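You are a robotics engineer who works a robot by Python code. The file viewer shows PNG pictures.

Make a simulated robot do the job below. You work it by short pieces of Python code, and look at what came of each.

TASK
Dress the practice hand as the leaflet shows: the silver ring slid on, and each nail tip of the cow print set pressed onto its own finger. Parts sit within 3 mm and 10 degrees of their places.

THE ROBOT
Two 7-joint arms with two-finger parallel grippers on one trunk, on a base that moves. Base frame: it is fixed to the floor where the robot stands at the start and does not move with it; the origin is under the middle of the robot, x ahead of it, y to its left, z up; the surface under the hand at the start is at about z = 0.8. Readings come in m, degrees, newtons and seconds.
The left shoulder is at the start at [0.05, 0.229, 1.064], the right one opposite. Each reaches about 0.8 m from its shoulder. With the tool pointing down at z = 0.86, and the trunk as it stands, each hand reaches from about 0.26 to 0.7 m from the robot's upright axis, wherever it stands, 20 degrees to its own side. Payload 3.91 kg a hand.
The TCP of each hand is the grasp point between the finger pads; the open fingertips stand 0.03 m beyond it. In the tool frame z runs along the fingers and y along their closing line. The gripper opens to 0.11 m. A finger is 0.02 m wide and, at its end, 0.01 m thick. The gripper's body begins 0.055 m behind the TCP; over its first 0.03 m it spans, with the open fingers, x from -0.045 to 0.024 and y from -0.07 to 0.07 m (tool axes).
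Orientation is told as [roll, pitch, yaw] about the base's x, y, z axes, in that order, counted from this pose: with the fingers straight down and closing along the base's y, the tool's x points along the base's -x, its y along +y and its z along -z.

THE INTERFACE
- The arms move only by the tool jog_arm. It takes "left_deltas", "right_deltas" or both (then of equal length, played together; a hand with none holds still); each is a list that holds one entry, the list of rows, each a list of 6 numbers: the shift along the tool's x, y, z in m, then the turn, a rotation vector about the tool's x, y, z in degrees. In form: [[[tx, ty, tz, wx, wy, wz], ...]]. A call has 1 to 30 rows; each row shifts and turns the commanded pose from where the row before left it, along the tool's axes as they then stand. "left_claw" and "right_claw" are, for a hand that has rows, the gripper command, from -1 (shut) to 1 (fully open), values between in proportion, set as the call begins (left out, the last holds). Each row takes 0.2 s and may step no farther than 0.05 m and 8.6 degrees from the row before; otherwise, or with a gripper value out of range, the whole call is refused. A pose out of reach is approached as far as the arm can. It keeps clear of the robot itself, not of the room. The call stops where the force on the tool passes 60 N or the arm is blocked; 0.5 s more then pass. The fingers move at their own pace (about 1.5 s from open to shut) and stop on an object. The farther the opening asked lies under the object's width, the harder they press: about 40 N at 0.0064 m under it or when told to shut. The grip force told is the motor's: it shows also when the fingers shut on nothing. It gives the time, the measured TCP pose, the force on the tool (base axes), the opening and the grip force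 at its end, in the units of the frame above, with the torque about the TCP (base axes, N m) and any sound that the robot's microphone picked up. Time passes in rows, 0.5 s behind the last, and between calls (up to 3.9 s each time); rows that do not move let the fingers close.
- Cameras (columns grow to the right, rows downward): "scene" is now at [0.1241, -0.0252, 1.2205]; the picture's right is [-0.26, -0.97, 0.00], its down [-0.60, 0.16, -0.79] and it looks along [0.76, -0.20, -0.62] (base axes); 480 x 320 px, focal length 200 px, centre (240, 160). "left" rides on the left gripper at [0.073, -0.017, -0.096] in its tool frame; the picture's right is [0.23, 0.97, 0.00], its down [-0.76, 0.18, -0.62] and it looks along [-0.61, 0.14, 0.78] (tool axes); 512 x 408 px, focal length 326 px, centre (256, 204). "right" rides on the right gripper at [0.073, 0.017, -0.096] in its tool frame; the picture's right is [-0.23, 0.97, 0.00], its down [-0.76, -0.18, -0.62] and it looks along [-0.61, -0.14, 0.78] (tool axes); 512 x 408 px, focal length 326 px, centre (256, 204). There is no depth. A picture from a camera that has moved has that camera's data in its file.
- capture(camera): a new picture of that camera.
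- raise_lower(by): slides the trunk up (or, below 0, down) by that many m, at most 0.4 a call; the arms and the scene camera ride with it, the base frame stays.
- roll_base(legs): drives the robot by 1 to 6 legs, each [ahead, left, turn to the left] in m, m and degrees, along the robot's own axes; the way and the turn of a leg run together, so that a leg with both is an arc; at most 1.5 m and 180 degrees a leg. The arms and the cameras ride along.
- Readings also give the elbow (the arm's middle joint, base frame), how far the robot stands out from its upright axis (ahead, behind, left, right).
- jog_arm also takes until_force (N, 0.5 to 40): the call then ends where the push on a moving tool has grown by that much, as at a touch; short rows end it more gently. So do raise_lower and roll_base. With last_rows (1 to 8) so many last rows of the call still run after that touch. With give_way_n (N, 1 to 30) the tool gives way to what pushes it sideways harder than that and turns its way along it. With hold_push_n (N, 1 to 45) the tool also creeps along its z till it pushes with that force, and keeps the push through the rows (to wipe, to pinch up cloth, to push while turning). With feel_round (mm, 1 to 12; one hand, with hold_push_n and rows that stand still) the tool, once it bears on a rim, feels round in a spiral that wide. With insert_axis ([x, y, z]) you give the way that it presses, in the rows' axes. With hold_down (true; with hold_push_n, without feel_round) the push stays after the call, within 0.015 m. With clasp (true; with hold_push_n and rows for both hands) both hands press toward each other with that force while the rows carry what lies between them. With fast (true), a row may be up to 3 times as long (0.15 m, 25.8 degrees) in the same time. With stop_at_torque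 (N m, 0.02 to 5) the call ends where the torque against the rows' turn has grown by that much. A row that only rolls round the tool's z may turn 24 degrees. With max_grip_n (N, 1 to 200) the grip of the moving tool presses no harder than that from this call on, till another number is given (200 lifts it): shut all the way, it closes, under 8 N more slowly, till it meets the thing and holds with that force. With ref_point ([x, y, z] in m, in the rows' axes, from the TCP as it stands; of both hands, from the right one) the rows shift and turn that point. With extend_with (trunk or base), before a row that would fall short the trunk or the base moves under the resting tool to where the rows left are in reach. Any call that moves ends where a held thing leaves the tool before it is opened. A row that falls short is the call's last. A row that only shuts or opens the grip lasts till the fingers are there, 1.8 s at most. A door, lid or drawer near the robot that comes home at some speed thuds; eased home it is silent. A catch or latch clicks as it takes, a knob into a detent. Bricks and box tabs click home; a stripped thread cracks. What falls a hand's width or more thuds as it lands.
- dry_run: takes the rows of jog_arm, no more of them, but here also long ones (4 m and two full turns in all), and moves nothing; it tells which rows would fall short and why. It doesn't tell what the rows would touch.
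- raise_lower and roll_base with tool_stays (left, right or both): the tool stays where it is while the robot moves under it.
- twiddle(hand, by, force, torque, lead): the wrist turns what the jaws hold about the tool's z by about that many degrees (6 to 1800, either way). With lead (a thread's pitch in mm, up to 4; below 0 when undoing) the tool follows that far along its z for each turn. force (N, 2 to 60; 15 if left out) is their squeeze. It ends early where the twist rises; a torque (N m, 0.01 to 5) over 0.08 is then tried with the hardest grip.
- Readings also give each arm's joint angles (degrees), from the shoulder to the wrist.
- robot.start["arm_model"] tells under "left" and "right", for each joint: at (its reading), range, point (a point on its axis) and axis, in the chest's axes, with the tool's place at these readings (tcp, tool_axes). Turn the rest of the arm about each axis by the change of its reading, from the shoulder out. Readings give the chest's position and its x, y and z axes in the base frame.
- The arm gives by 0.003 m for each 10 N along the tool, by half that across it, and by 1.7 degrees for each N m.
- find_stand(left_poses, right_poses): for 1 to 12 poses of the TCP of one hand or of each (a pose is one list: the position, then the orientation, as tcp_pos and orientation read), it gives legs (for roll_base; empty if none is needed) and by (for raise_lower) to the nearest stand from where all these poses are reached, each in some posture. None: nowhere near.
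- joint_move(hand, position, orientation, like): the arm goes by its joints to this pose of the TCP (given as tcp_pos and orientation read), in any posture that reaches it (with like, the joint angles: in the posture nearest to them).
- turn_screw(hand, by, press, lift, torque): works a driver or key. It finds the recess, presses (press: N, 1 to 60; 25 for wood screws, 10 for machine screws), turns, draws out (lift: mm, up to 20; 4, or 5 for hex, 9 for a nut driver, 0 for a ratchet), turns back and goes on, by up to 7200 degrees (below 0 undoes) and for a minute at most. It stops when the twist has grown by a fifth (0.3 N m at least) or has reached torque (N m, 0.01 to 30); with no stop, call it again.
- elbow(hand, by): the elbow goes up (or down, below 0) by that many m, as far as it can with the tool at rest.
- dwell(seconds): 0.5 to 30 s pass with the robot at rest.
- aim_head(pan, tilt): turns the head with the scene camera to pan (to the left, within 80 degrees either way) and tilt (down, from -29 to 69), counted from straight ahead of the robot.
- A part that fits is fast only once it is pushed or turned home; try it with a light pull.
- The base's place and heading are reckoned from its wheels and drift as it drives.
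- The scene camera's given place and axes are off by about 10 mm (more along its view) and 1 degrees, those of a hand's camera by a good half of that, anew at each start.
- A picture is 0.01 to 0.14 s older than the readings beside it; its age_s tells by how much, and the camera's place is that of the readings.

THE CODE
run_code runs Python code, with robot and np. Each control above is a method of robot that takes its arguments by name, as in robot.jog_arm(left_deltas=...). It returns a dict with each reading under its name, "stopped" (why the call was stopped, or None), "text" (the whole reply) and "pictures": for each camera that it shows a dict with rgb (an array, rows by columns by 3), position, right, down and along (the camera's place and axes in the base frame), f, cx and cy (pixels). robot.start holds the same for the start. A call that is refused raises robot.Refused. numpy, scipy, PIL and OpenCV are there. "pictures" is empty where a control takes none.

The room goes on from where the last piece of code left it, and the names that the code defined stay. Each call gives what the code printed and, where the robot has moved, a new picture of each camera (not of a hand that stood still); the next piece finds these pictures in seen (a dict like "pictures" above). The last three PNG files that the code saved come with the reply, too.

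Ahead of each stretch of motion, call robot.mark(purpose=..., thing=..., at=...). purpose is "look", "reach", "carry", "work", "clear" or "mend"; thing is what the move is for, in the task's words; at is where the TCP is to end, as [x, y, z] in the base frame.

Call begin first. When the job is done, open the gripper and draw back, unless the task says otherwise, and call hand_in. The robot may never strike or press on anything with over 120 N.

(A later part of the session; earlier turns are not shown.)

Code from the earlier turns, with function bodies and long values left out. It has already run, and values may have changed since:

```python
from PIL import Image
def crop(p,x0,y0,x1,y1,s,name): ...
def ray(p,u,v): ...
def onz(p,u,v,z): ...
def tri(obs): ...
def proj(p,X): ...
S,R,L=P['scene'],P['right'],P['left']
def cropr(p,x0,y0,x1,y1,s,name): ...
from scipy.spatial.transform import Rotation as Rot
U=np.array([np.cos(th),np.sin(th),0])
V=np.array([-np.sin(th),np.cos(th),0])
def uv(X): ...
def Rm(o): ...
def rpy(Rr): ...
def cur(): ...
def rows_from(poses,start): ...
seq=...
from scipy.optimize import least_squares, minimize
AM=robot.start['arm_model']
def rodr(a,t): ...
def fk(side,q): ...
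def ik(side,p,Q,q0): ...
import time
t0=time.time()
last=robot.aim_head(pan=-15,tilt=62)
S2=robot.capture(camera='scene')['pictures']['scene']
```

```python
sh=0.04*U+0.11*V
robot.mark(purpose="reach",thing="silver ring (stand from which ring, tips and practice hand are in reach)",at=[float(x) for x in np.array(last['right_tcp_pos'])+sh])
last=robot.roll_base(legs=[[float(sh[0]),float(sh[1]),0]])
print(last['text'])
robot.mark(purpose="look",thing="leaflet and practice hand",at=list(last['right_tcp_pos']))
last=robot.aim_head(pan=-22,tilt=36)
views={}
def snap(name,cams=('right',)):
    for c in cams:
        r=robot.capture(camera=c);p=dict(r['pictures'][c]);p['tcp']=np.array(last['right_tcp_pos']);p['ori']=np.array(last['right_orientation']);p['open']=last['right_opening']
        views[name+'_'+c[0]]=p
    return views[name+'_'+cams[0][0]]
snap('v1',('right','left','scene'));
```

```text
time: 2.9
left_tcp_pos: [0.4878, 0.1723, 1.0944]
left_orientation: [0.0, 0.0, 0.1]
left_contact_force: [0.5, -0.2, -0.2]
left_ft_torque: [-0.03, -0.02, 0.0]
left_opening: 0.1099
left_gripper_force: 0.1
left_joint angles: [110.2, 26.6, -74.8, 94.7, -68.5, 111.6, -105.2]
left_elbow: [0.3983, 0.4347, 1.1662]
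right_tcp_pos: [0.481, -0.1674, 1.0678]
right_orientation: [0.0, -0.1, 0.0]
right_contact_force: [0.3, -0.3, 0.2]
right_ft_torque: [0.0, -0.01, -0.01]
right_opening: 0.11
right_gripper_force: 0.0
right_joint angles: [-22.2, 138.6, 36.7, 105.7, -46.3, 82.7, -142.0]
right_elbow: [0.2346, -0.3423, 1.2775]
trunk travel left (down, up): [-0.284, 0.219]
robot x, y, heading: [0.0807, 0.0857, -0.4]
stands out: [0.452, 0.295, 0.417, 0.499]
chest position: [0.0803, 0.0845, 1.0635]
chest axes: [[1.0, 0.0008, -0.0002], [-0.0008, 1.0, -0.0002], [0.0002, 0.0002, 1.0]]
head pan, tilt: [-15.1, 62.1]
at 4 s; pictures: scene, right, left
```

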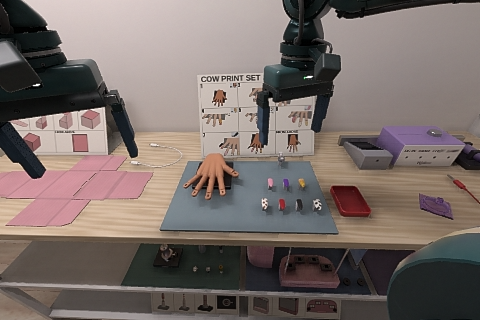

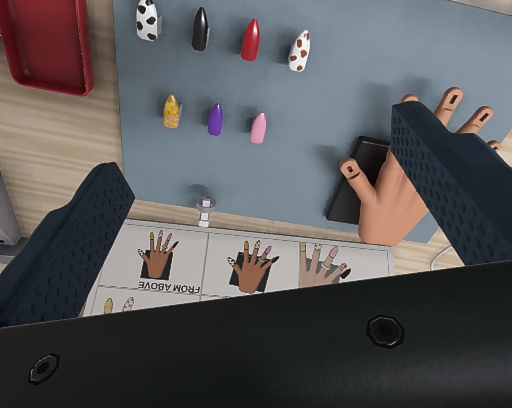

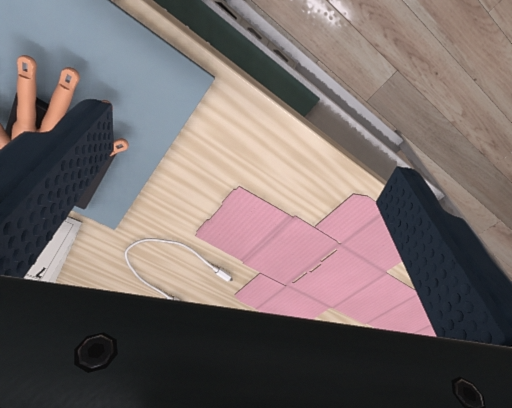

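```python
R1=views['v1_r'];S1=views['v1_s'];L1=views['v1_l']
cropr(R1,90,190,400,320,5,'a.png')
crop(S1,190,65,325,170,8,'b.png')
print('ring',tri([(R,288,240),(R1,206,203)]))
print('thumb',tri([(R,425.8,213),(R1,349,167.5)]))
print('pink tip',tri([(R,351,164.5),(R1,262,113)]))
print('cow tip',tri([(R,268.5,72),(R1,145,-1)]))
print('leaflet line',tri([(R,277,262),(R1,209,232.5)]))
print('leaflet TL',tri([(S,200,60.5),(S1,197.5,74)]))
print(last['text'])
chest=np.array(last['chest position'])
q0=np.array(last['right_joint angles'])
W1=0.57*U+0.06*V+[0,0,1.06];O1=[0,-24,-24]
q1,e,mar=ik('right',W1-chest,Rm(O1),np.array([100,50,-100,90,-80,80,-130.]));print(W1,q1,e,mar)
for s in np.linspace(0,1,11):
    t,Rr,pts=fk('right',q0+(q1-q0)*s);print(uv(t+chest),np.round(rpy(Rr)),uv(pts[3]+chest))
```

```text
ring (array([ 0.6271, -0.2615,  0.8628]), [array([ 0.2, -0.4]), array([-0.2,  0.4])])
thumb (array([ 0.6081, -0.0984,  0.8741]), [array([ 0.7, -0.8]), array([-0.6,  0.9])])
pink tip (array([ 0.5393, -0.1749,  0.8504]), [array([ 0.3, -0.4]), array([-0.2,  0.4])])
cow tip (array([ 0.4218, -0.245 ,  0.8523]), [array([-0.6,  1.1]), array([ 0.5, -1.4])])
leaflet line (array([ 0.7073, -0.2889,  0.8247]), [array([ 0.3, -0.7]), array([-0.3,  0.7])])
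leaflet TL (array([ 0.9264, -0.0884,  1.0579]), [array([ 0. , -0.4]), array([-0. ,  0.5])])
time: 4.2
left_tcp_pos: [0.488, 0.1724, 1.0946]
left_orientation: [0.0, 0.0, 0.1]
left_contact_force: [0.1, -0.8, 0.6]
left_ft_torque: [-0.01, -0.01, -0.03]
left_opening: 0.1099
left_gripper_force: 0.1
left_joint angles: [110.2, 26.6, -74.8, 94.7, -68.5, 111.6, -105.2]
left_elbow: [0.3983, 0.4347, 1.1662]
right_tcp_pos: [0.4812, -0.1672, 1.0678]
right_orientation: [0.0, -0.1, 0.0]
right_contact_force: [-0.2, 0.4, -0.6]
right_ft_torque: [0.01, -0.01, 0.03]
right_opening: 0.11
right_gripper_force: 0.0
right_joint angles: [-22.2, 138.6, 36.8, 105.7, -46.3, 82.7, -142.0]
right_elbow: [0.2346, -0.3423, 1.2775]
trunk travel left (down, up): [-0.284, 0.219]
robot x, y, heading: [0.081, 0.086, -0.4]
stands out: [0.452, 0.295, 0.416, 0.5]
chest position: [0.0805, 0.0847, 1.0636]
chest axes: [[1.0, 0.0008, 0.0], [-0.0008, 1.0, 0.0], [0.0, 0.0, 1.0]]
head pan, tilt: [-22.0, 36.1]
[ 0.5457 -0.1751  1.06  ] [ 138.0304   50.1842 -117.4524  109.6317  -82.345    85.9759 -102.959 ] 0.00011134412135258737 29.024063742752844
[0.5076 0.0412 1.0661] [-0. -0.  0.] [ 0.3534 -0.2161  1.2802]
[ 0.5318 -0.0434  1.0874] [  4.  -6. -16.] [ 0.3089 -0.2768  1.2642]
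[ 0.5385 -0.1094  1.0826] [ 11.  -7. -29.] [ 0.2772 -0.3249  1.2256]
[ 0.5408 -0.1435  1.0572] [ 18.  -4. -38.] [ 0.265  -0.3562  1.1742]
[ 0.5457 -0.1417  1.0251] [ 24.  -0. -41.] [ 0.2742 -0.3687  1.1224]
[ 0.553  -0.1093  1.0001] [ 28.   3. -40.] [ 0.3017 -0.3635  1.0822]
[ 0.5586 -0.0591  0.9894] [ 29.   4. -36.] [ 0.3403 -0.344   1.0632]
[ 0.5597 -0.0059  0.9927] [ 26.   1. -31.] [ 0.3797 -0.3152  1.0699]
[0.5586 0.037  1.0059] [ 20.  -4. -27.] [ 0.4091 -0.2829  1.1019]
[0.5607 0.0607 1.0272] [ 11. -13. -25.] [ 0.4196 -0.2521  1.1535]
[0.57 0.06 1.06] [  0. -24. -24.] [ 0.4052 -0.2268  1.2151]
at 4 s; pictures: a.png, b.png
```

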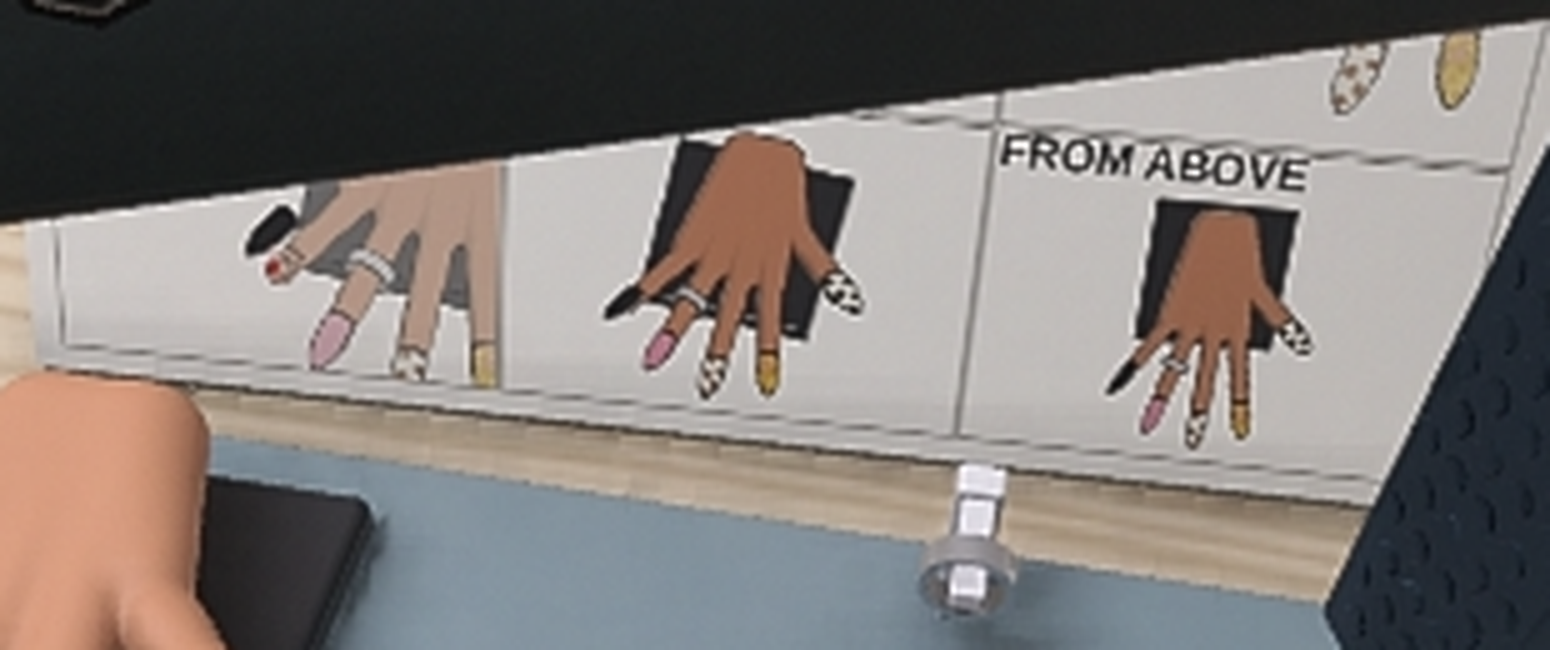

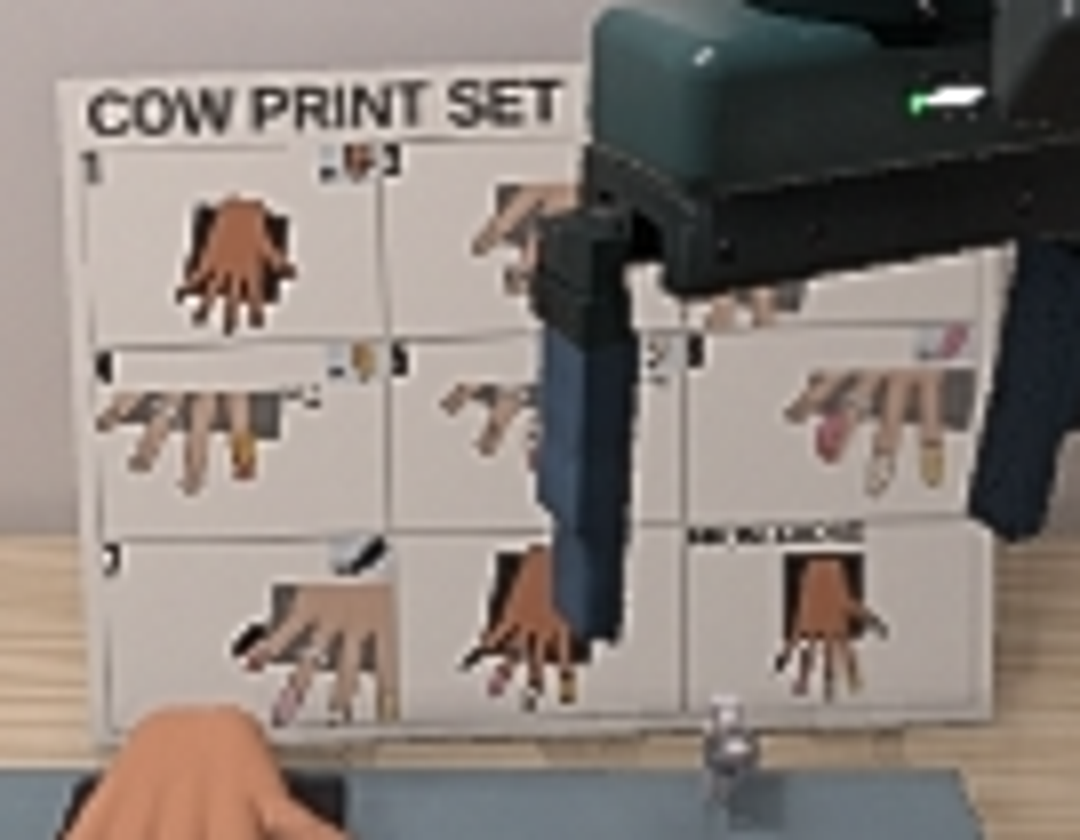

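```python
W1=0.60*U+0.05*V+[0,0,1.04];O1=[0,-24,-24]
q1,e,mar=ik('right',W1-chest,Rm(O1),np.array([100,50,-100,90,-80,80,-130.]));print(W1,q1,e,mar)
robot.mark(purpose="reach",thing="silver ring",at=[float(x) for x in W1])
last=robot.joint_move(hand='right',position=[float(x) for x in W1],orientation=O1,like=[float(x) for x in q1])
def show():
    print('t',last['time'],'stop',last['stopped'],'pos',last['right_tcp_pos'],'ori',last['right_orientation'],'F',last['right_contact_force'],'T',last['right_ft_torque'],'open',last['right_opening'],last['right_gripper_force'],'q',last['right_joint angles'],'chest',last['chest position'])
    known=('time','left_','right_','trunk','robot x','stands','chest','head pan')
    for l in last['text'].split('\n'):
        if not l.startswith(known) or 'mean' in l: print('  >',l)
show()
R2=snap('v2',('right','scene'))
cropr(R2,60,0,460,330,3.5,'a.png')
```

```text
[ 0.5692 -0.1964  1.04  ] [ 131.8539   52.3288 -115.2756  106.2901  -87.0801   85.1558 -106.6025] 2.4858961054504934e-05 29.84415456462264
t 9.6 stop None pos [0.569, -0.1966, 1.0404] ori [0.1, -24.1, -24.0] F [0.6, 1.0, -0.7] T [-0.02, 0.0, -0.03] open 0.11 0.1 q [129.0, 53.1, -111.8, 106.5, -88.6, 86.8, -106.5] chest [0.0808, 0.0853, 1.065]
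at 10 s; pictures: scene, right, a.png
```

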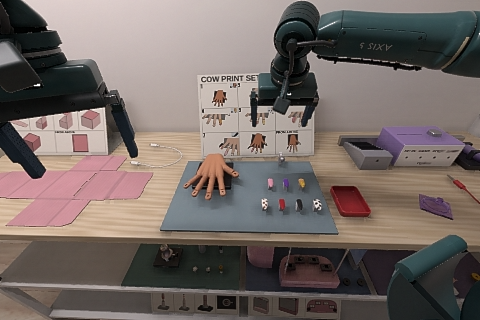

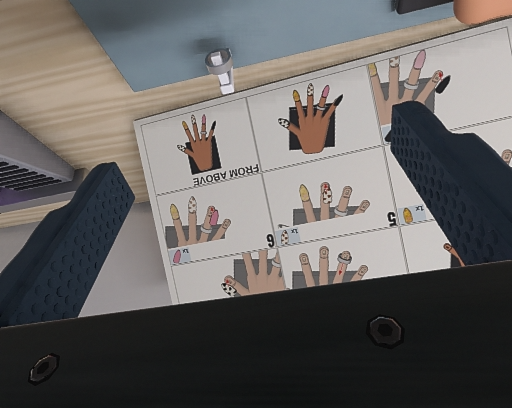

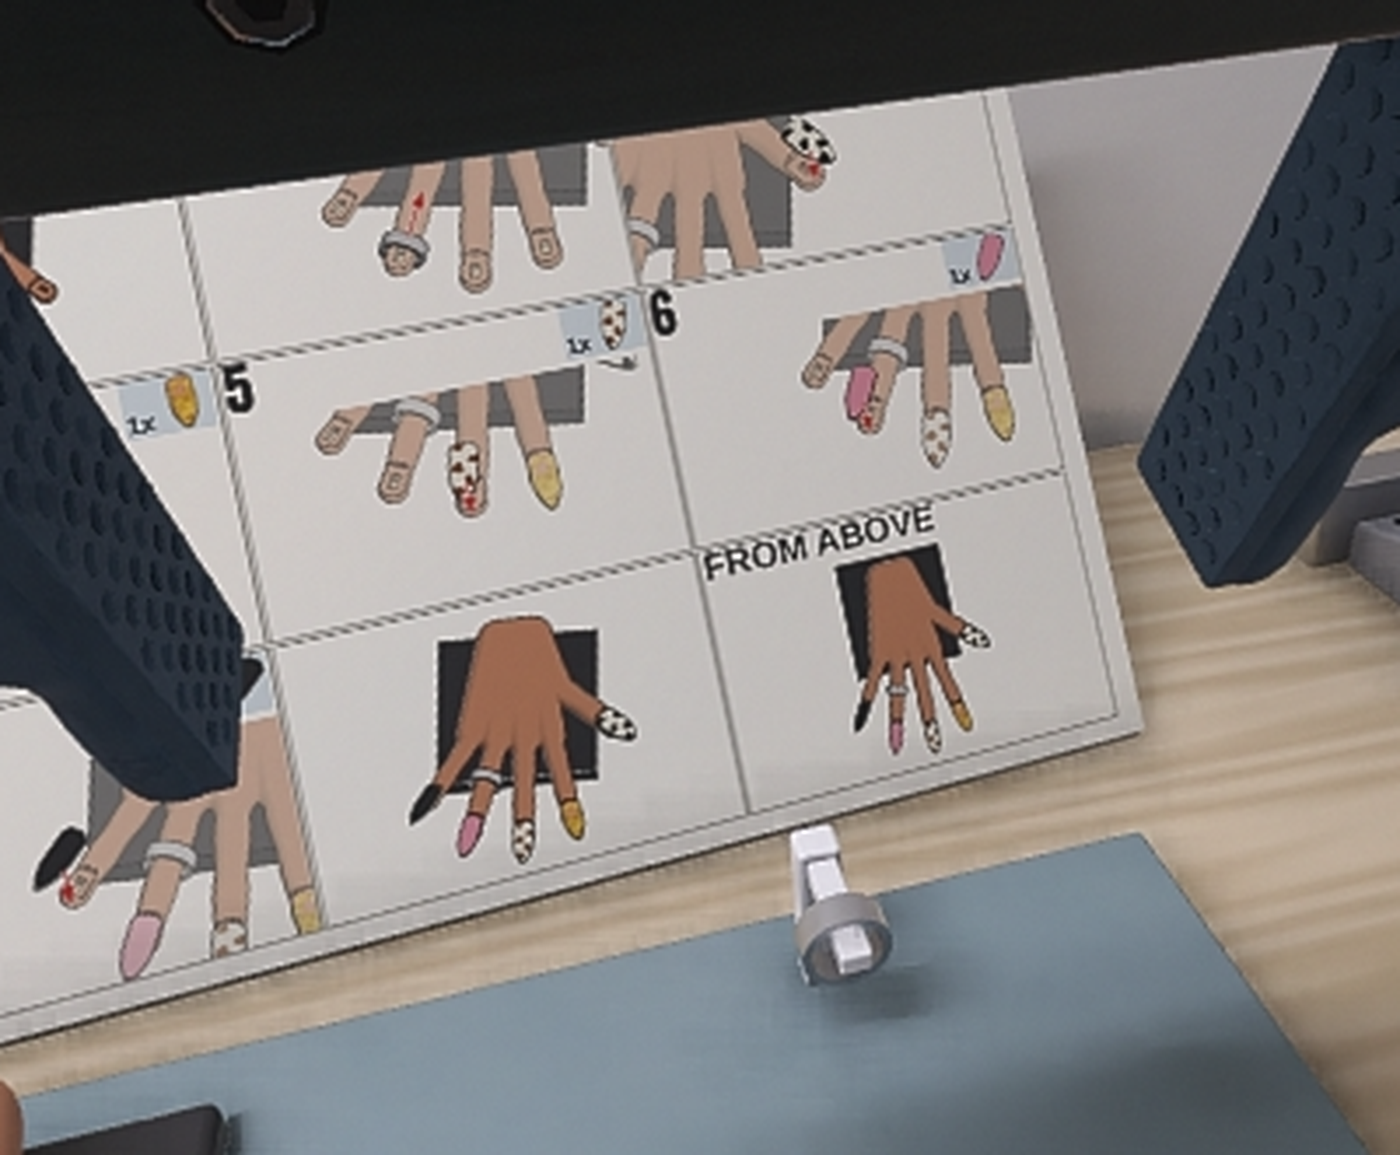

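```python
from PIL import ImageDraw
def zoom(p,x0,y0,x1,y1,s,name=None,pts=None,lines=None,step=10,gain=1.0,gamma=1.0):
    a=p['rgb'] if isinstance(p,dict) else p
    if gain!=1 or gamma!=1: a=np.clip(255*(a/255.)**gamma*gain,0,255).astype(np.uint8)
    im=Image.fromarray(a).crop((x0,y0,x1,y1)).resize((int((x1-x0)*s),int((y1-y0)*s)),Image.BICUBIC);d=ImageDraw.Draw(im)
    for x in range(-(-x0//step)*step,x1,step):
        d.line([((x-x0)*s,0),((x-x0)*s,8)],fill=(255,255,0));d.text(((x-x0)*s+2,8),str(x),fill=(255,255,0))
        for y in range(-(-y0//step)*step,y1,step): d.ellipse([(x-x0)*s-1,(y-y0)*s-1,(x-x0)*s+1,(y-y0)*s+1],fill=(255,255,0))
    for y in range(-(-y0//step)*step,y1,step):
        d.line([(0,(y-y0)*s),(8,(y-y0)*s)],fill=(255,255,0));d.text((10,(y-y0)*s-5),str(y),fill=(255,255,0))
    for q in (pts if pts is not None else []):
        X,Y=(q[0]-x0)*s,(q[1]-y0)*s;d.line([(X-5,Y),(X+5,Y)],fill=(0,255,0));d.line([(X,Y-5),(X,Y+5)],fill=(0,255,0))
    for l in (lines if lines is not None else []):
        d.line([((q[0]-x0)*s,(q[1]-y0)*s) for q in l],fill=(0,255,0))
    if name: im.save(name)
    return im
zoom(L,70,135,205,265,8,'a.png')
zoom(R1,320,75,512,250,6,'b.png')
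zoom(L1,0,45,140,175,8,'c.png')
camT={'position':np.array([0.073,0.017,-0.096]),'f':326.3,'cx':256,'cy':204}
Q=Rm(R2['ori'])
for k in ('right','down','along'): camT[k]=Q.T@R2[k]
print(camT,Q.T@(R2['position']-R2['tcp']),Rm(R1['ori']).T@(R1['position']-R1['tcp']))
def ony(p,u,v,y):
    o,d=ray(p,u,v); return o+d*(y-o[1])/d[1]
for u,v,y in [(115,162,-.055),(135,197,-.055),(77,317,-.055),(392,105,.055),(391,148,.055),(465,265,.055)]: print(ony(camT,u,v,y))
```

```text
{'position': array([ 0.073,  0.017, -0.096]), 'f': 326.3, 'cx': 256, 'cy': 204, 'right': array([-0.2249,  0.9744, -0.0015]), 'down': array([-0.7631, -0.1771, -0.6214]), 'along': array([-0.6058, -0.1386,  0.7834])} [ 0.0709  0.0186 -0.0957] [ 0.072   0.0167 -0.0941]
[ 0.018  -0.055   0.0199]
[-0.0004 -0.055   0.0197]
[-0.0002 -0.055  -0.0402]
[0.0176 0.055  0.0189]
[-0.0002  0.055   0.0186]
[-0.002  0.055 -0.04 ]
at 10 s; pictures: a.png, b.png, c.png
```

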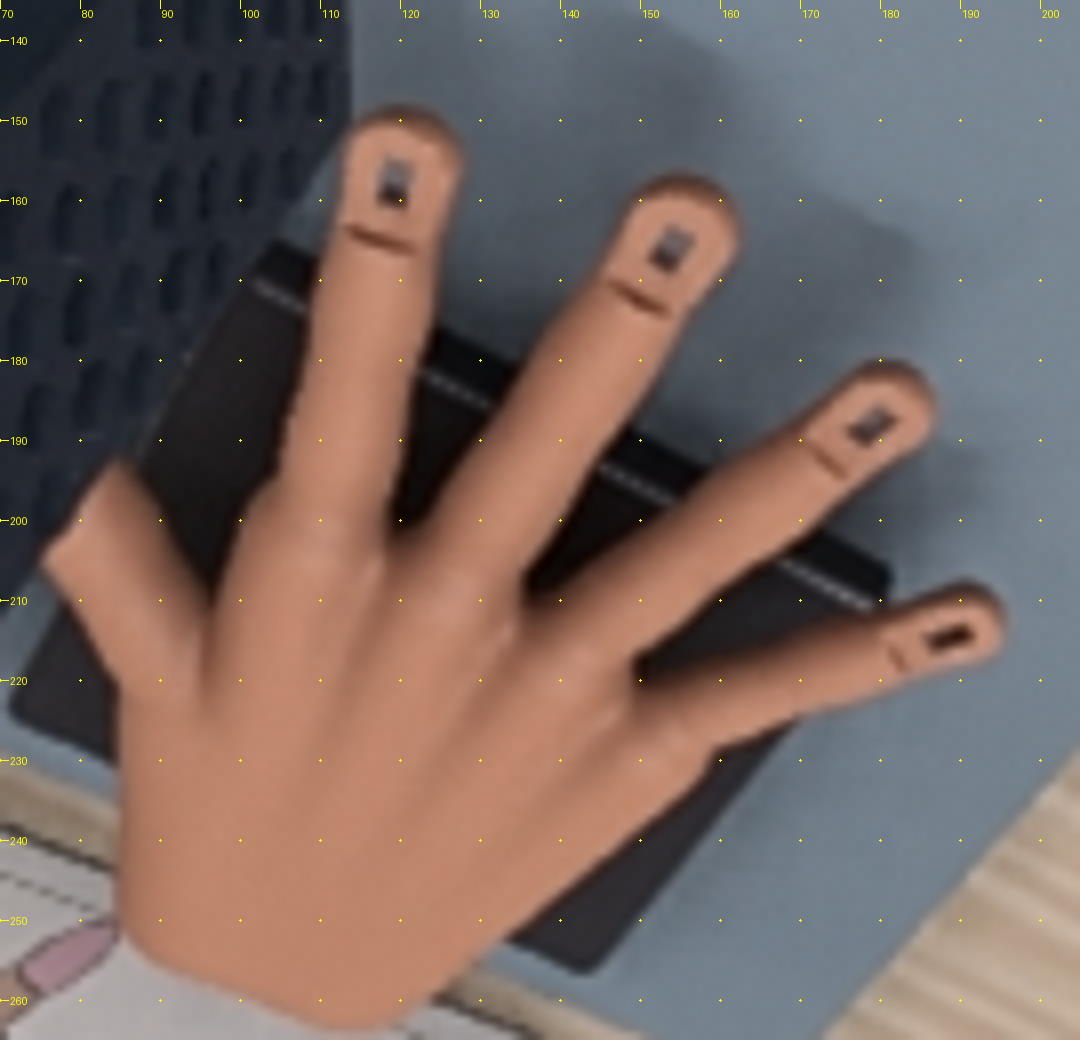

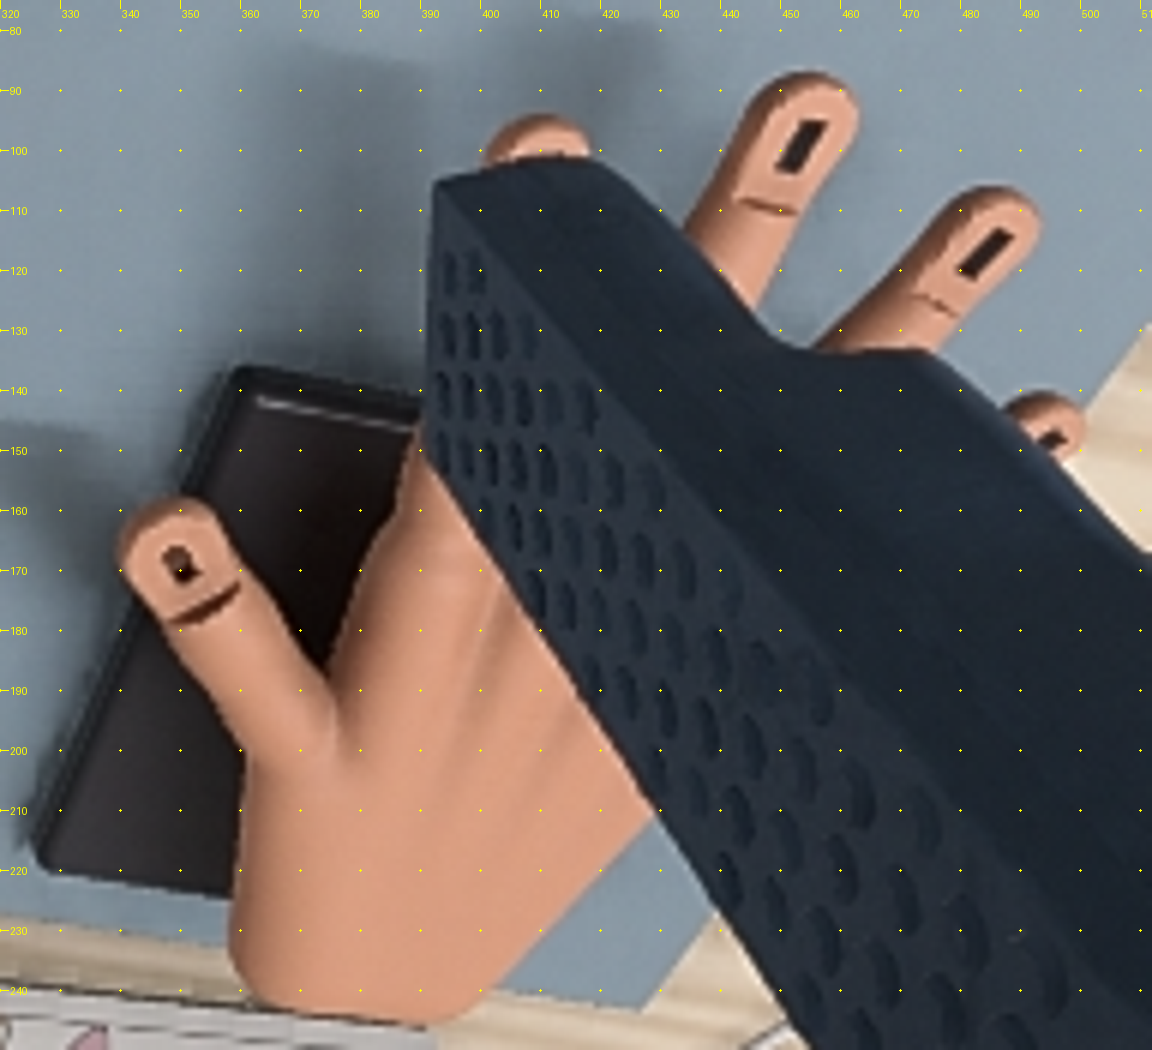

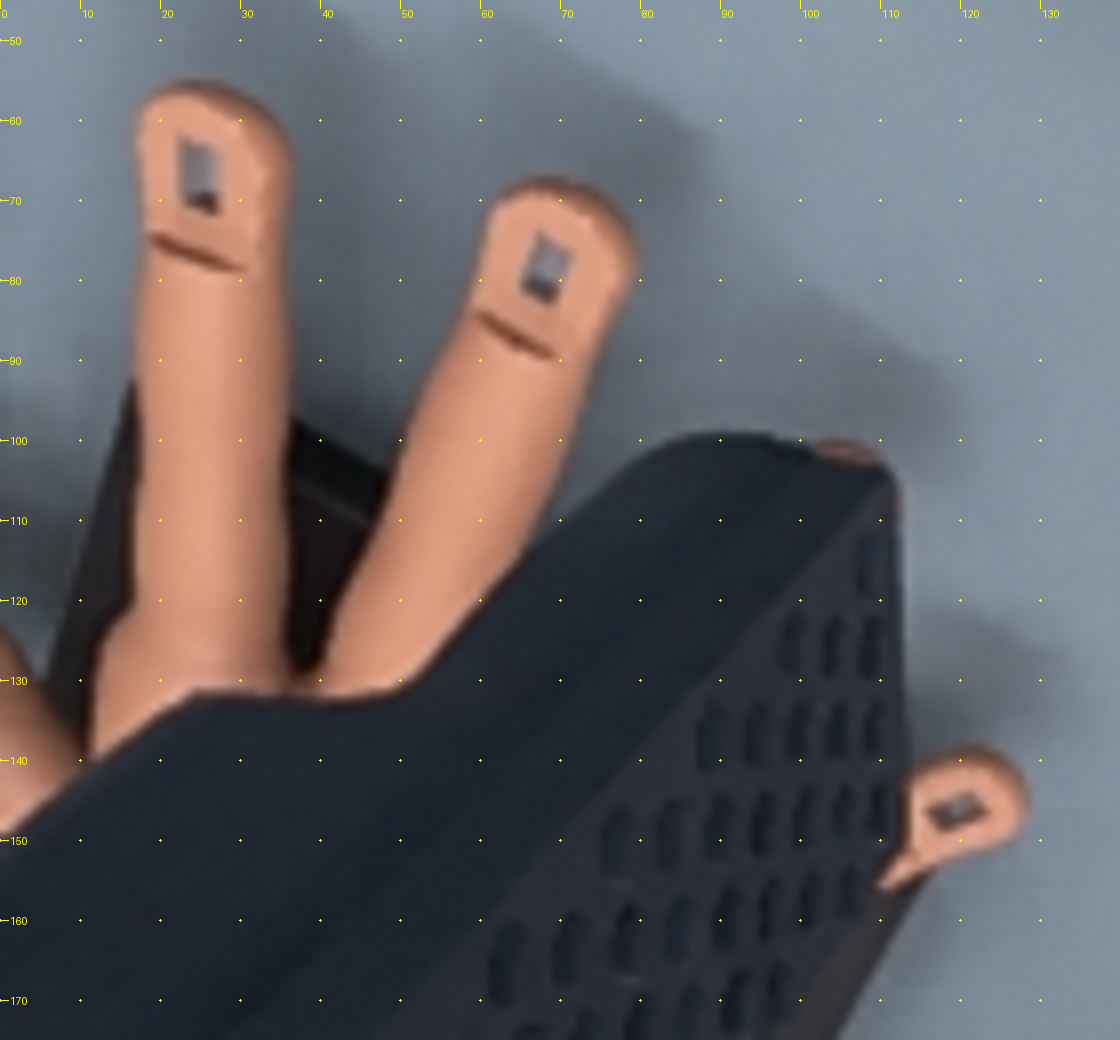

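```python
print(R1['position']-R['position'],L1['position']-L['position'])
pts0={}
for k,o in {'middle':[(L,153.8,166.3),(R1,453.5,99.3),(L1,68,78.5)],'middle2':[(L,153.8,166.3),(R1,453.5,99.3)],'middle3':[(L,153.8,166.3),(L1,68,78.5)],'ring':[(L,178.8,188.3),(R1,484.3,117)],'index':[(L,119.3,158),(L1,24.8,67)],'pinky':[(L,188.7,214.4),(L1,119.5,146.3)],
  'midcut':[(L,150,172.3),(R1,448,109.3)],'ringcut':[(L,173.6,192.6),(R1,475.7,125.6)],'web_im':[(L,121,202),(L1,37.5,130)],'thumb':[(R,425.8,213),(R1,350,169)],'basecorner':[(L,101,170),(R1,362,141)]}.items():
    X,e=tri(o);pts0[k]=X;print(k,X,uv(X),e)
z=0.848
for k,q in {'web_mr':(136,211),'web_rp':(149,220),'ringtip':(184.5,183),'mid_edge':(144,194),'ring_edge1':(154,200),'ring_edge2':(160,209),'pinky_edge':(162,217)}.items(): print(k,uv(onz(L,*q,z)))
```

```text
[0.0799 0.0841 0.0002] [ 0.0825  0.0861 -0.0014]
middle [0.5586 0.0015 0.866 ] [0.5105 0.2268 0.866 ] [array([ 0.3, -0.1]), array([-0.1, -0.8]), array([-0.4,  0.8])]
middle2 [0.5588 0.0013 0.8665] [0.5108 0.2267 0.8665] [array([0. , 0.3]), array([-0.2, -0.4])]
middle3 [0.5582 0.0015 0.866 ] [0.5101 0.2267 0.866 ] [array([ 0.4, -0.4]), array([-0.4,  0.4])]
ring [0.5838 0.0324 0.8666] [0.5211 0.2652 0.8666] [array([0. , 0.1]), array([-0.1, -0.2])]
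index [ 0.5567 -0.0378  0.8649] [0.5246 0.19   0.8649] [array([ 0.3, -0.3]), array([-0.4,  0.3])]
pinky [0.6231 0.0487 0.8659] [0.5504 0.296  0.8659] [array([ 0.2, -0.3]), array([-0.2,  0.3])]
midcut [ 0.5676 -0.0027  0.8672] [0.5204 0.2266 0.8672] [array([0. , 0.1]), array([-0.1, -0.2])]
ringcut [0.5921 0.0265 0.8659] [0.531  0.2632 0.8659] [array([ 0. , -0.1]), array([-0.,  0.])]
web_im [ 0.6243 -0.0381  0.8636] [0.5866 0.2171 0.8636] [array([ 0.1, -0.1]), array([-0.1,  0.1])]
thumb [ 0.6132 -0.0963  0.8693] [0.5999 0.1593 0.8693] [array([ 0.5, -0.5]), array([-0.4,  0.6])]
basecorner [ 0.6049 -0.0735  0.8304] [0.5832 0.1768 0.8304] [array([ 0., -0.]), array([-0., -0.])]
web_mr [0.6042 0.2405 0.848 ]
web_rp [0.6086 0.2619 0.848 ]
ringtip [0.523  0.2706 0.848 ]
mid_edge [0.5706 0.2367 0.848 ]
ring_edge1 [0.5718 0.2517 0.848 ]
ring_edge2 [0.5812 0.2652 0.848 ]
pinky_edge [0.5926 0.2739 0.848 ]
at 10 s; pictures: none, as the robot has not moved
```

```python
from scipy.spatial.transform import Slerp
cmd=[W1.copy(),Rm(O1)]
def W(u,v,z): return u*U+v*V+np.array([0,0,z])
def claw(w): return float(np.clip(2*w/0.11-1,-1,1))
def plan(p,o=None,via=None,step=0.025,astep=6.0,nmin=2):
    p0,Q0=cmd;p=np.array(p,float);Q=Q0 if o is None else (Rm(o) if np.ndim(o)==1 else o)
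    ctrl=np.array([p0]+list(via or [])+[p]);n=len(ctrl)-1
    from math import comb
    ts=np.linspace(0,1,400);C=sum(comb(n,i)*((1-ts)**(n-i)*ts**i)[:,None]*ctrl[i] for i in range(n+1))
    sl=np.r_[0,np.cumsum(np.linalg.norm(np.diff(C,axis=0),axis=1))]
    ang=np.degrees(Rot.from_matrix(Q0.T@Q).magnitude())
    N=max(nmin,int(np.ceil(sl[-1]/step)),int(np.ceil(ang/astep)))
    s=np.arange(1,N+1)/N;s=0.5*s+0.5*(3*s**2-2*s**3)
    sp=Slerp([0,1],Rot.from_matrix([Q0,Q]))
    return [(np.array([np.interp(x*sl[-1],sl,C[:,k]) for k in range(3)]),sp(min(x,1.)).as_matrix()) for x in s]
def run(ps,w=None,still=0,**kw):
    global last,cmd
    rows=rows_from(ps,cmd)+[[0.]*6]*still
    if w is not None: kw['right_claw']=claw(w)
    last=robot.jog_arm(right_deltas=[rows],**kw)
    if ps: cmd=[ps[-1][0].copy(),ps[-1][1].copy()]
    if last['stopped'] or 'hold_push_n' in kw or 'give_way_n' in kw:
        cmd=[np.array(last['right_tcp_pos']),cmd[1]];print('cmd reset to reading')
    show();print('cmd',cmd[0],rpy(cmd[1]),'err mm',(np.array(last['right_tcp_pos'])-cmd[0])*1000)
def snap(name,cams=('right',),n=4):
    for c in cams:
        ps=[robot.capture(camera=c)['pictures'][c] for i in range(n if c=='right' else 1)]
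        p=dict(ps[-1]);p['rgb']=np.round(np.mean([q['rgb'] for q in ps],axis=0)).astype(np.uint8)
        if c=='right': print('cam spread',np.ptp([q['position'] for q in ps],axis=0),np.abs(ps[0]['rgb'].astype(float)-ps[-1]['rgb']).mean())
        p['tcp']=np.array(last['right_tcp_pos']);p['ori']=np.array(last['right_orientation']);p['open']=last['right_opening'];p['cmd']=[cmd[0].copy(),cmd[1].copy()];p['q']=np.array(last['right_joint angles']);p['chest']=np.array(last['chest position']);p['trunk']=last['trunk travel left (down, up)']
        views[name+'_'+c[0]]=p
    return views[name+'_'+cams[0][0]]
R2=snap('v2')
W2=W(0.655,0.02,0.985)
robot.mark(purpose="reach",thing="silver ring",at=[float(x) for x in W2])
run(plan(W2,[0,-8,-24]),w=0.07,still=1)
R3=snap('v3')
```

```text
cam spread [0. 0. 0.] 1.6018018535539216
t 10.9 stop None pos [0.6066, -0.2467, 0.9832] ori [0.0, -8.1, -23.8] F [0.5, -0.7, -0.2] T [-0.05, -0.01, -0.02] open 0.07 0.1 q [118.6, 51.5, -112.5, 86.2, -79.5, 87.1, -124.6] chest [0.0807, 0.0853, 1.0649]
  > right joints allow a turn about the tool's z of: [300.0, -40.0]
cmd [ 0.6074 -0.246   0.985 ] [  0.  -8. -24.] err mm [-0.7695 -0.677  -1.8   ]
cam spread [0. 0. 0.] 2.9908343545751634
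at 11 s; pictures: scene, right
```

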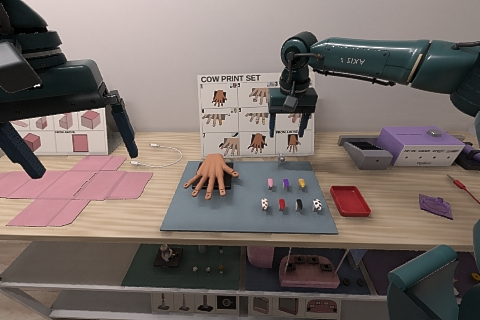

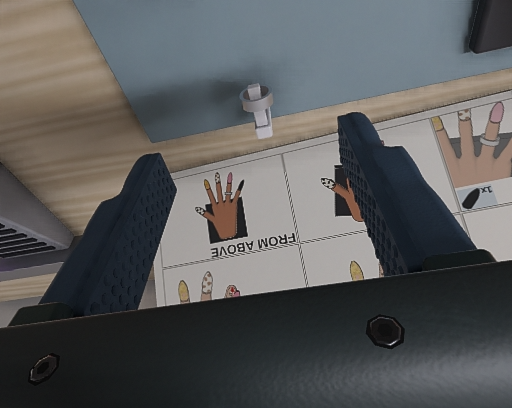

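```python
def hcat(ims,name):
    Wd=sum(i.width for i in ims);H=max(i.height for i in ims);o=Image.new('RGB',(Wd,H));x=0
    for i in ims:o.paste(i,(x,0));x+=i.width
    if name:o.save(name)
    return o
def vcat(ims,name):
    Wd=max(i.width for i in ims);H=sum(i.height for i in ims);o=Image.new('RGB',(Wd,H));x=0
    for i in ims:o.paste(i,(0,x));x+=i.height
    if name:o.save(name)
    return o
R3b=snap('v3');print(R3['position'],R3b['position']);R3=R3b
hcat([zoom(R2,198,42,242,100,14,step=5),zoom(R3,232,78,282,144,14,step=5)],'a.png')
vcat([hcat([zoom(R2,85,155,145,210,10,gamma=.6,step=5),zoom(R2,380,95,440,160,10,gamma=.6,step=5)],None),hcat([zoom(R3,130,145,190,205,10,gamma=.6,step=5),zoom(R3,325,105,385,170,10,gamma=.6,step=5)],None)],'b.png')
zoom(R3,150,140,310,275,8,'c.png');
```

```text
cam spread [0. 0. 0.] 12.048703661151961
[ 0.5357 -0.1965  1.0686] [ 0.5357 -0.1965  1.0686]
at 11 s; pictures: a.png, b.png, c.png
```

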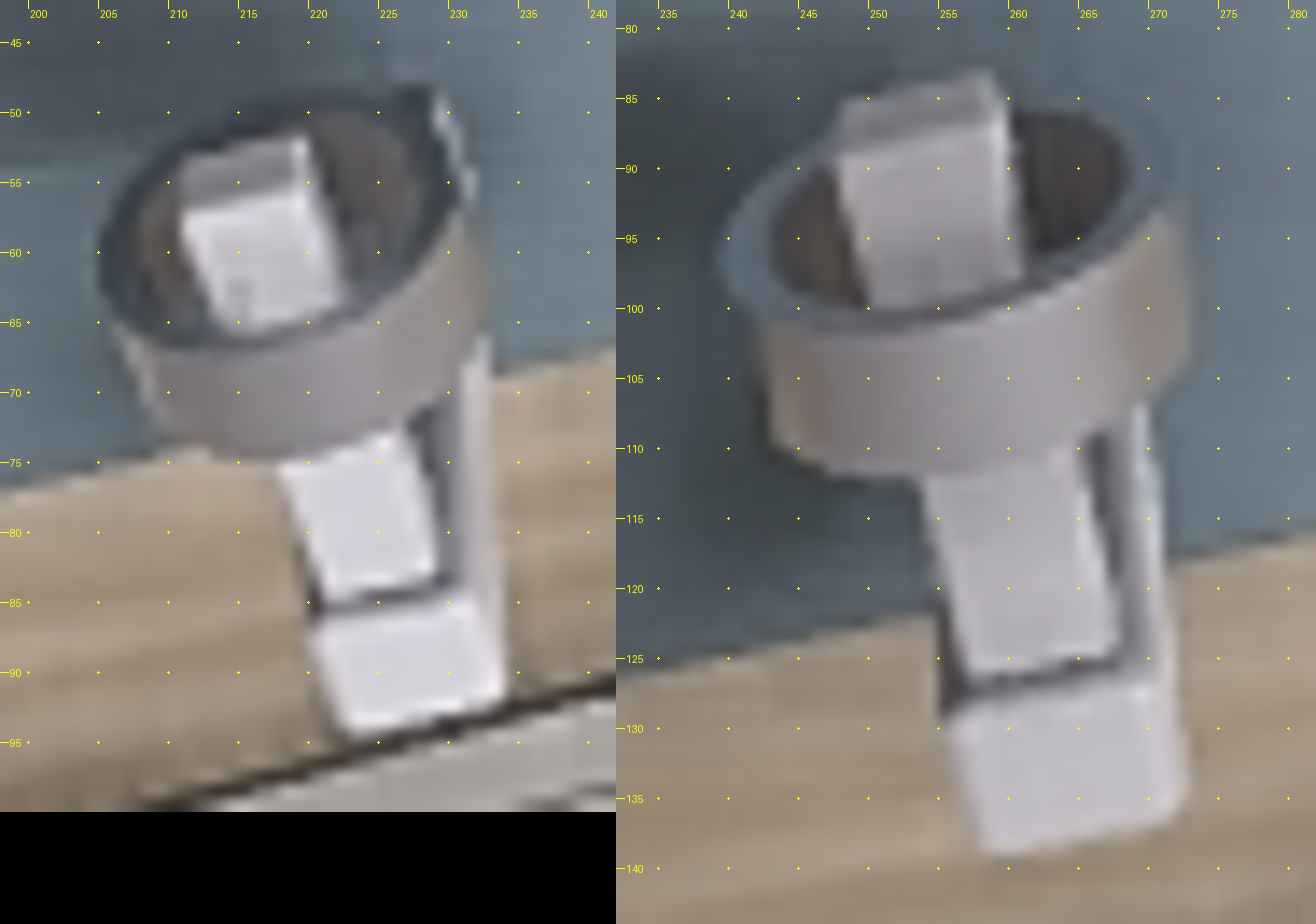

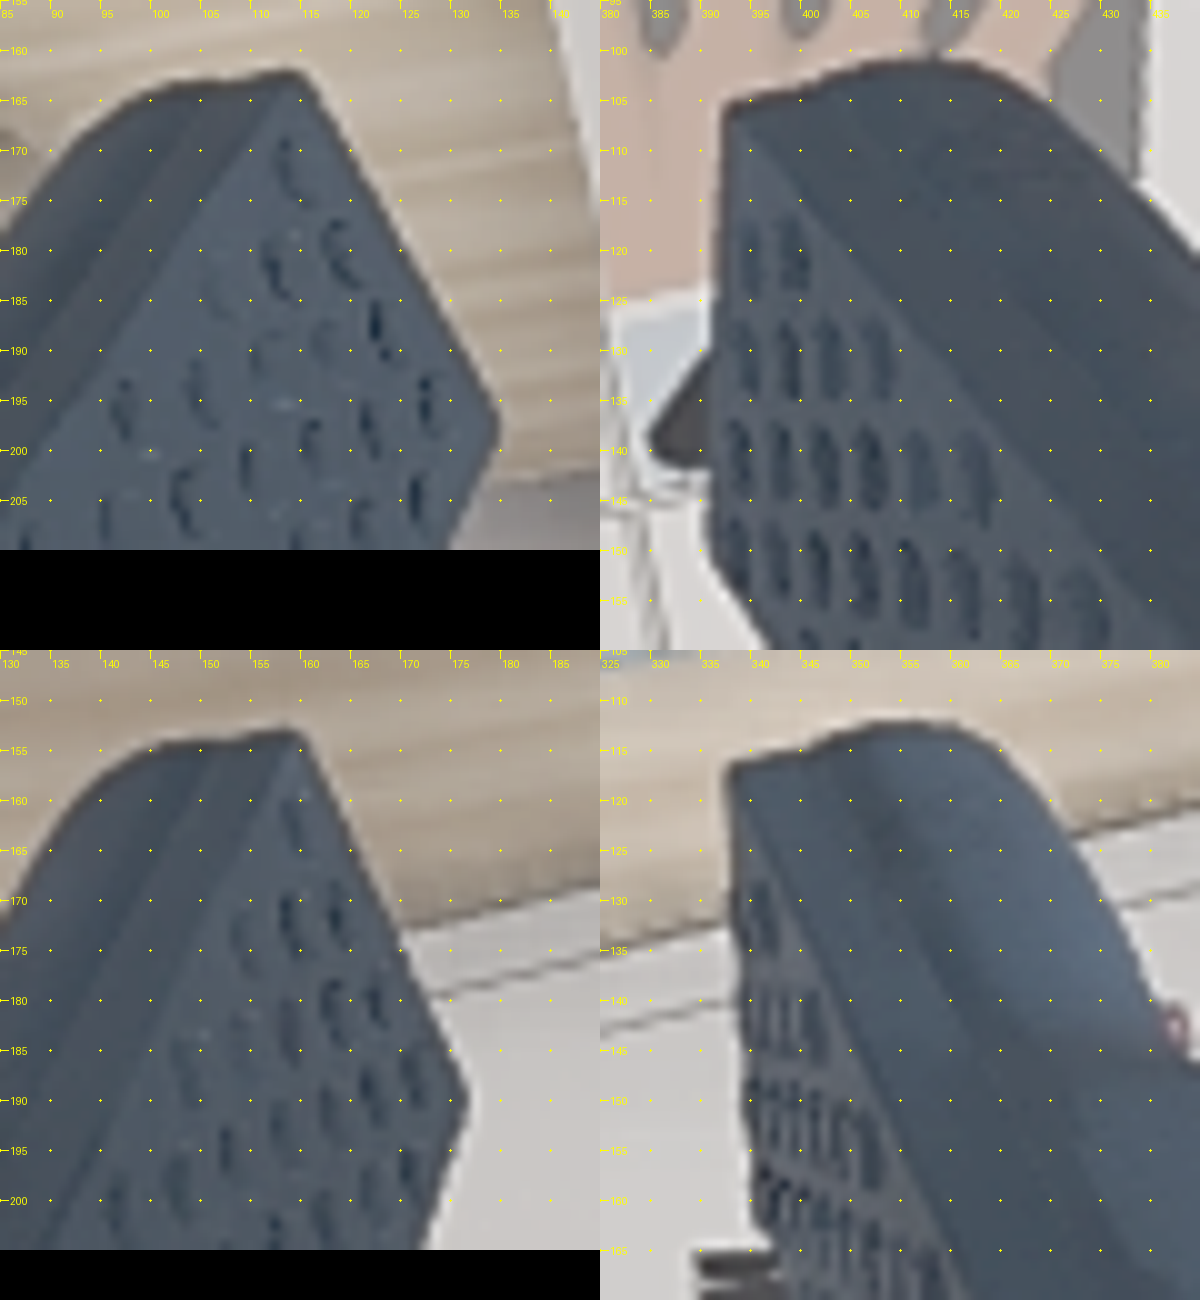

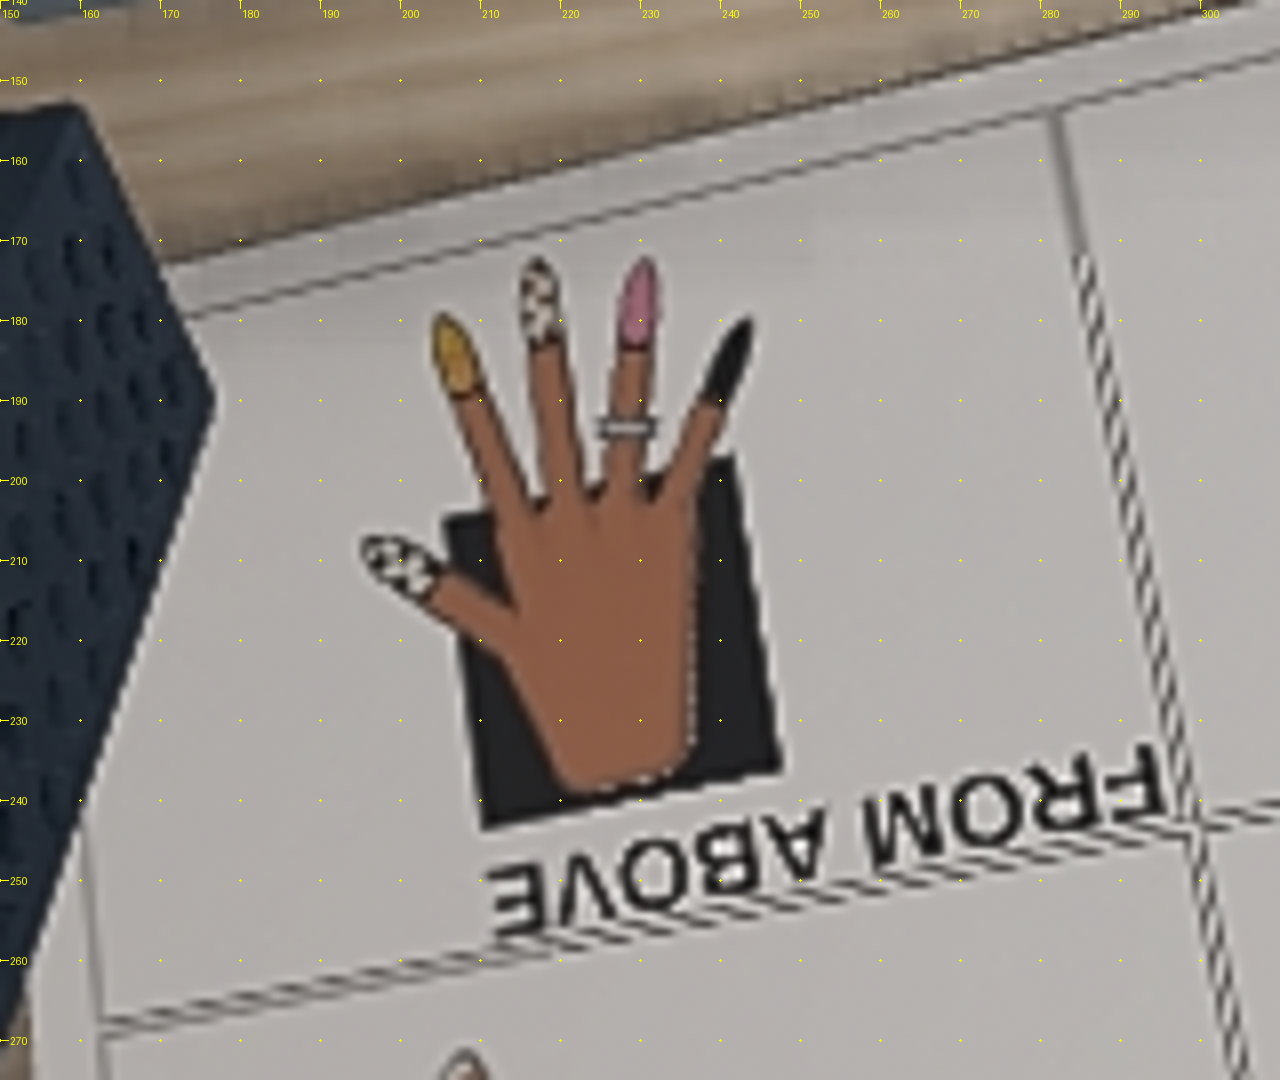

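```python
views['v0_r']=dict(R,tcp=np.array(robot.start['right_tcp_pos']),ori=np.array(robot.start['right_orientation']),open=0.11)
Cs=[Rm(views[k]['ori']).T@np.c_[views[k]['right'],views[k]['down'],views[k]['along']] for k in ('v0_r','v1_r','v2_r','v3_r')]
Cn=Rot.from_matrix(Cs).mean().as_matrix();print(Cn,[Rot.from_matrix(Cn.T@c).as_rotvec(degrees=True) for c in Cs])
tn=np.array([0.073,0.017,-0.096])
for k in ('v0_r','v1_r','v2_r','v3_r'):
    p=views[k];print(k,Rm(p['ori']).T@(p['position']-p['tcp']), p['cmd'][1].T@(p['position']-p['cmd'][0]) if 'cmd' in p else '')
def mkcam(t,C,f=326.3): return {'position':t,'right':C[:,0],'down':C[:,1],'along':C[:,2],'f':f,'cx':256,'cy':204}
padobs=[(0.11,-1,1,115.2,161.8),(0.11,-1,-1,135.3,197.3),(0.11,1,1,392.2,105.6),(0.11,1,-1,390.5,150.6),(0.07,-1,1,159.9,152.3),(0.07,-1,-1,177.2,189.7),(0.07,1,1,337.2,116.6)]
def res(x):
    c=mkcam(tn+x[:3]/1000,Rot.from_rotvec(x[3:6],degrees=True).as_matrix()@Cn)
    return np.r_[np.ravel([proj(c,[sx*x[6]/1000,sy*(w/2+x[7]/1000),0.03])-[u,v] for w,sy,sx,u,v in padobs])/0.3,x[3:6]/0.6]
r=least_squares(res,[0,0,0,0,0,0,10,0]);print(r.x,r.fun*.3)
pg={'pegTL':[(R2,210.8,56.9),(R3,247.7,88.8)],'pegTR':[(R2,219.9,55.2),(R3,259.7,86.5)],'postNL':[(R2,220.3,86.6),(R3,255.4,129)],'postNR':[(R2,231.8,84.3),(R3,270.8,126.2)],'postFL':[(R2,222.8,94.6),(R3,258.2,139.3)],'postFR':[(R2,234.2,92),(R3,273,136.4)],
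'l1':[(R2,246.5,97.7),(R3,282,153.6)],'l2':[(R2,261.5,173),(R3,299,243)],'l3':[(R2,156.5,195.5),(R3,162.3,268.5)]}
for k,o in pg.items():
    X,e=tri(o);pts0[k]=X;print(k,uv(X),e)
```

```text
[[-0.2259 -0.7625 -0.6063]
 [ 0.9741 -0.1769 -0.1405]
 [-0.0001 -0.6223  0.7827]] [array([ 0.0447, -0.0444, -0.016 ]), array([ 0.0293, -0.0335, -0.0098]), array([0.0638, 0.0997, 0.0066]), array([-0.1378, -0.0218,  0.0192])]
v0_r [ 0.0722  0.0175 -0.0962] 
v1_r [ 0.072   0.0167 -0.0941] 
v2_r [ 0.0709  0.0186 -0.0957] [ 0.0709  0.0182 -0.096 ]
v3_r [ 0.0722  0.0173 -0.0965] [ 0.0731  0.0161 -0.0947]
[-7.4     0.6451  9.1816  0.3631  0.073  -0.4624  9.5735  0.7   ] [-0.1407 -0.2121  0.1132  0.059  -0.0299 -0.0415  0.0078 -0.0742  0.0996
  0.2013 -0.0611 -0.0015  0.0162  0.0697  0.1816  0.0365 -0.2312]
pegTL [0.6789 0.0129 0.8498] [array([-0.7, -0.1]), array([0.8, 0.2])]
pegTR [0.6784 0.0215 0.8514] [array([-0.5, -0.1]), array([0.5, 0.1])]
postNL [0.7142 0.0105 0.8477] [array([-0.7, -0.2]), array([0.8, 0.2])]
postNR [0.7129 0.0226 0.85  ] [array([-0.3, -0.1]), array([0.3, 0.1])]
postFL [0.7226 0.0105 0.85  ] [array([-0.4, -0.1]), array([0.5, 0.1])]
postFR [0.7221 0.0225 0.8508] [array([-0.2, -0.1]), array([0.2, 0.1])]
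l1 [0.7817 0.0246 0.7992] [array([-0.5, -0.2]), array([0.5, 0.2])]
l2 [0.8335 0.0254 0.8766] [array([0., 0.]), array([-0. , -0.1])]
l3 [ 0.8255 -0.1117  0.8855] [array([-1.3,  1.1]), array([ 1.8, -1.3])]
at 11 s; pictures: none, as the robot has not moved
```

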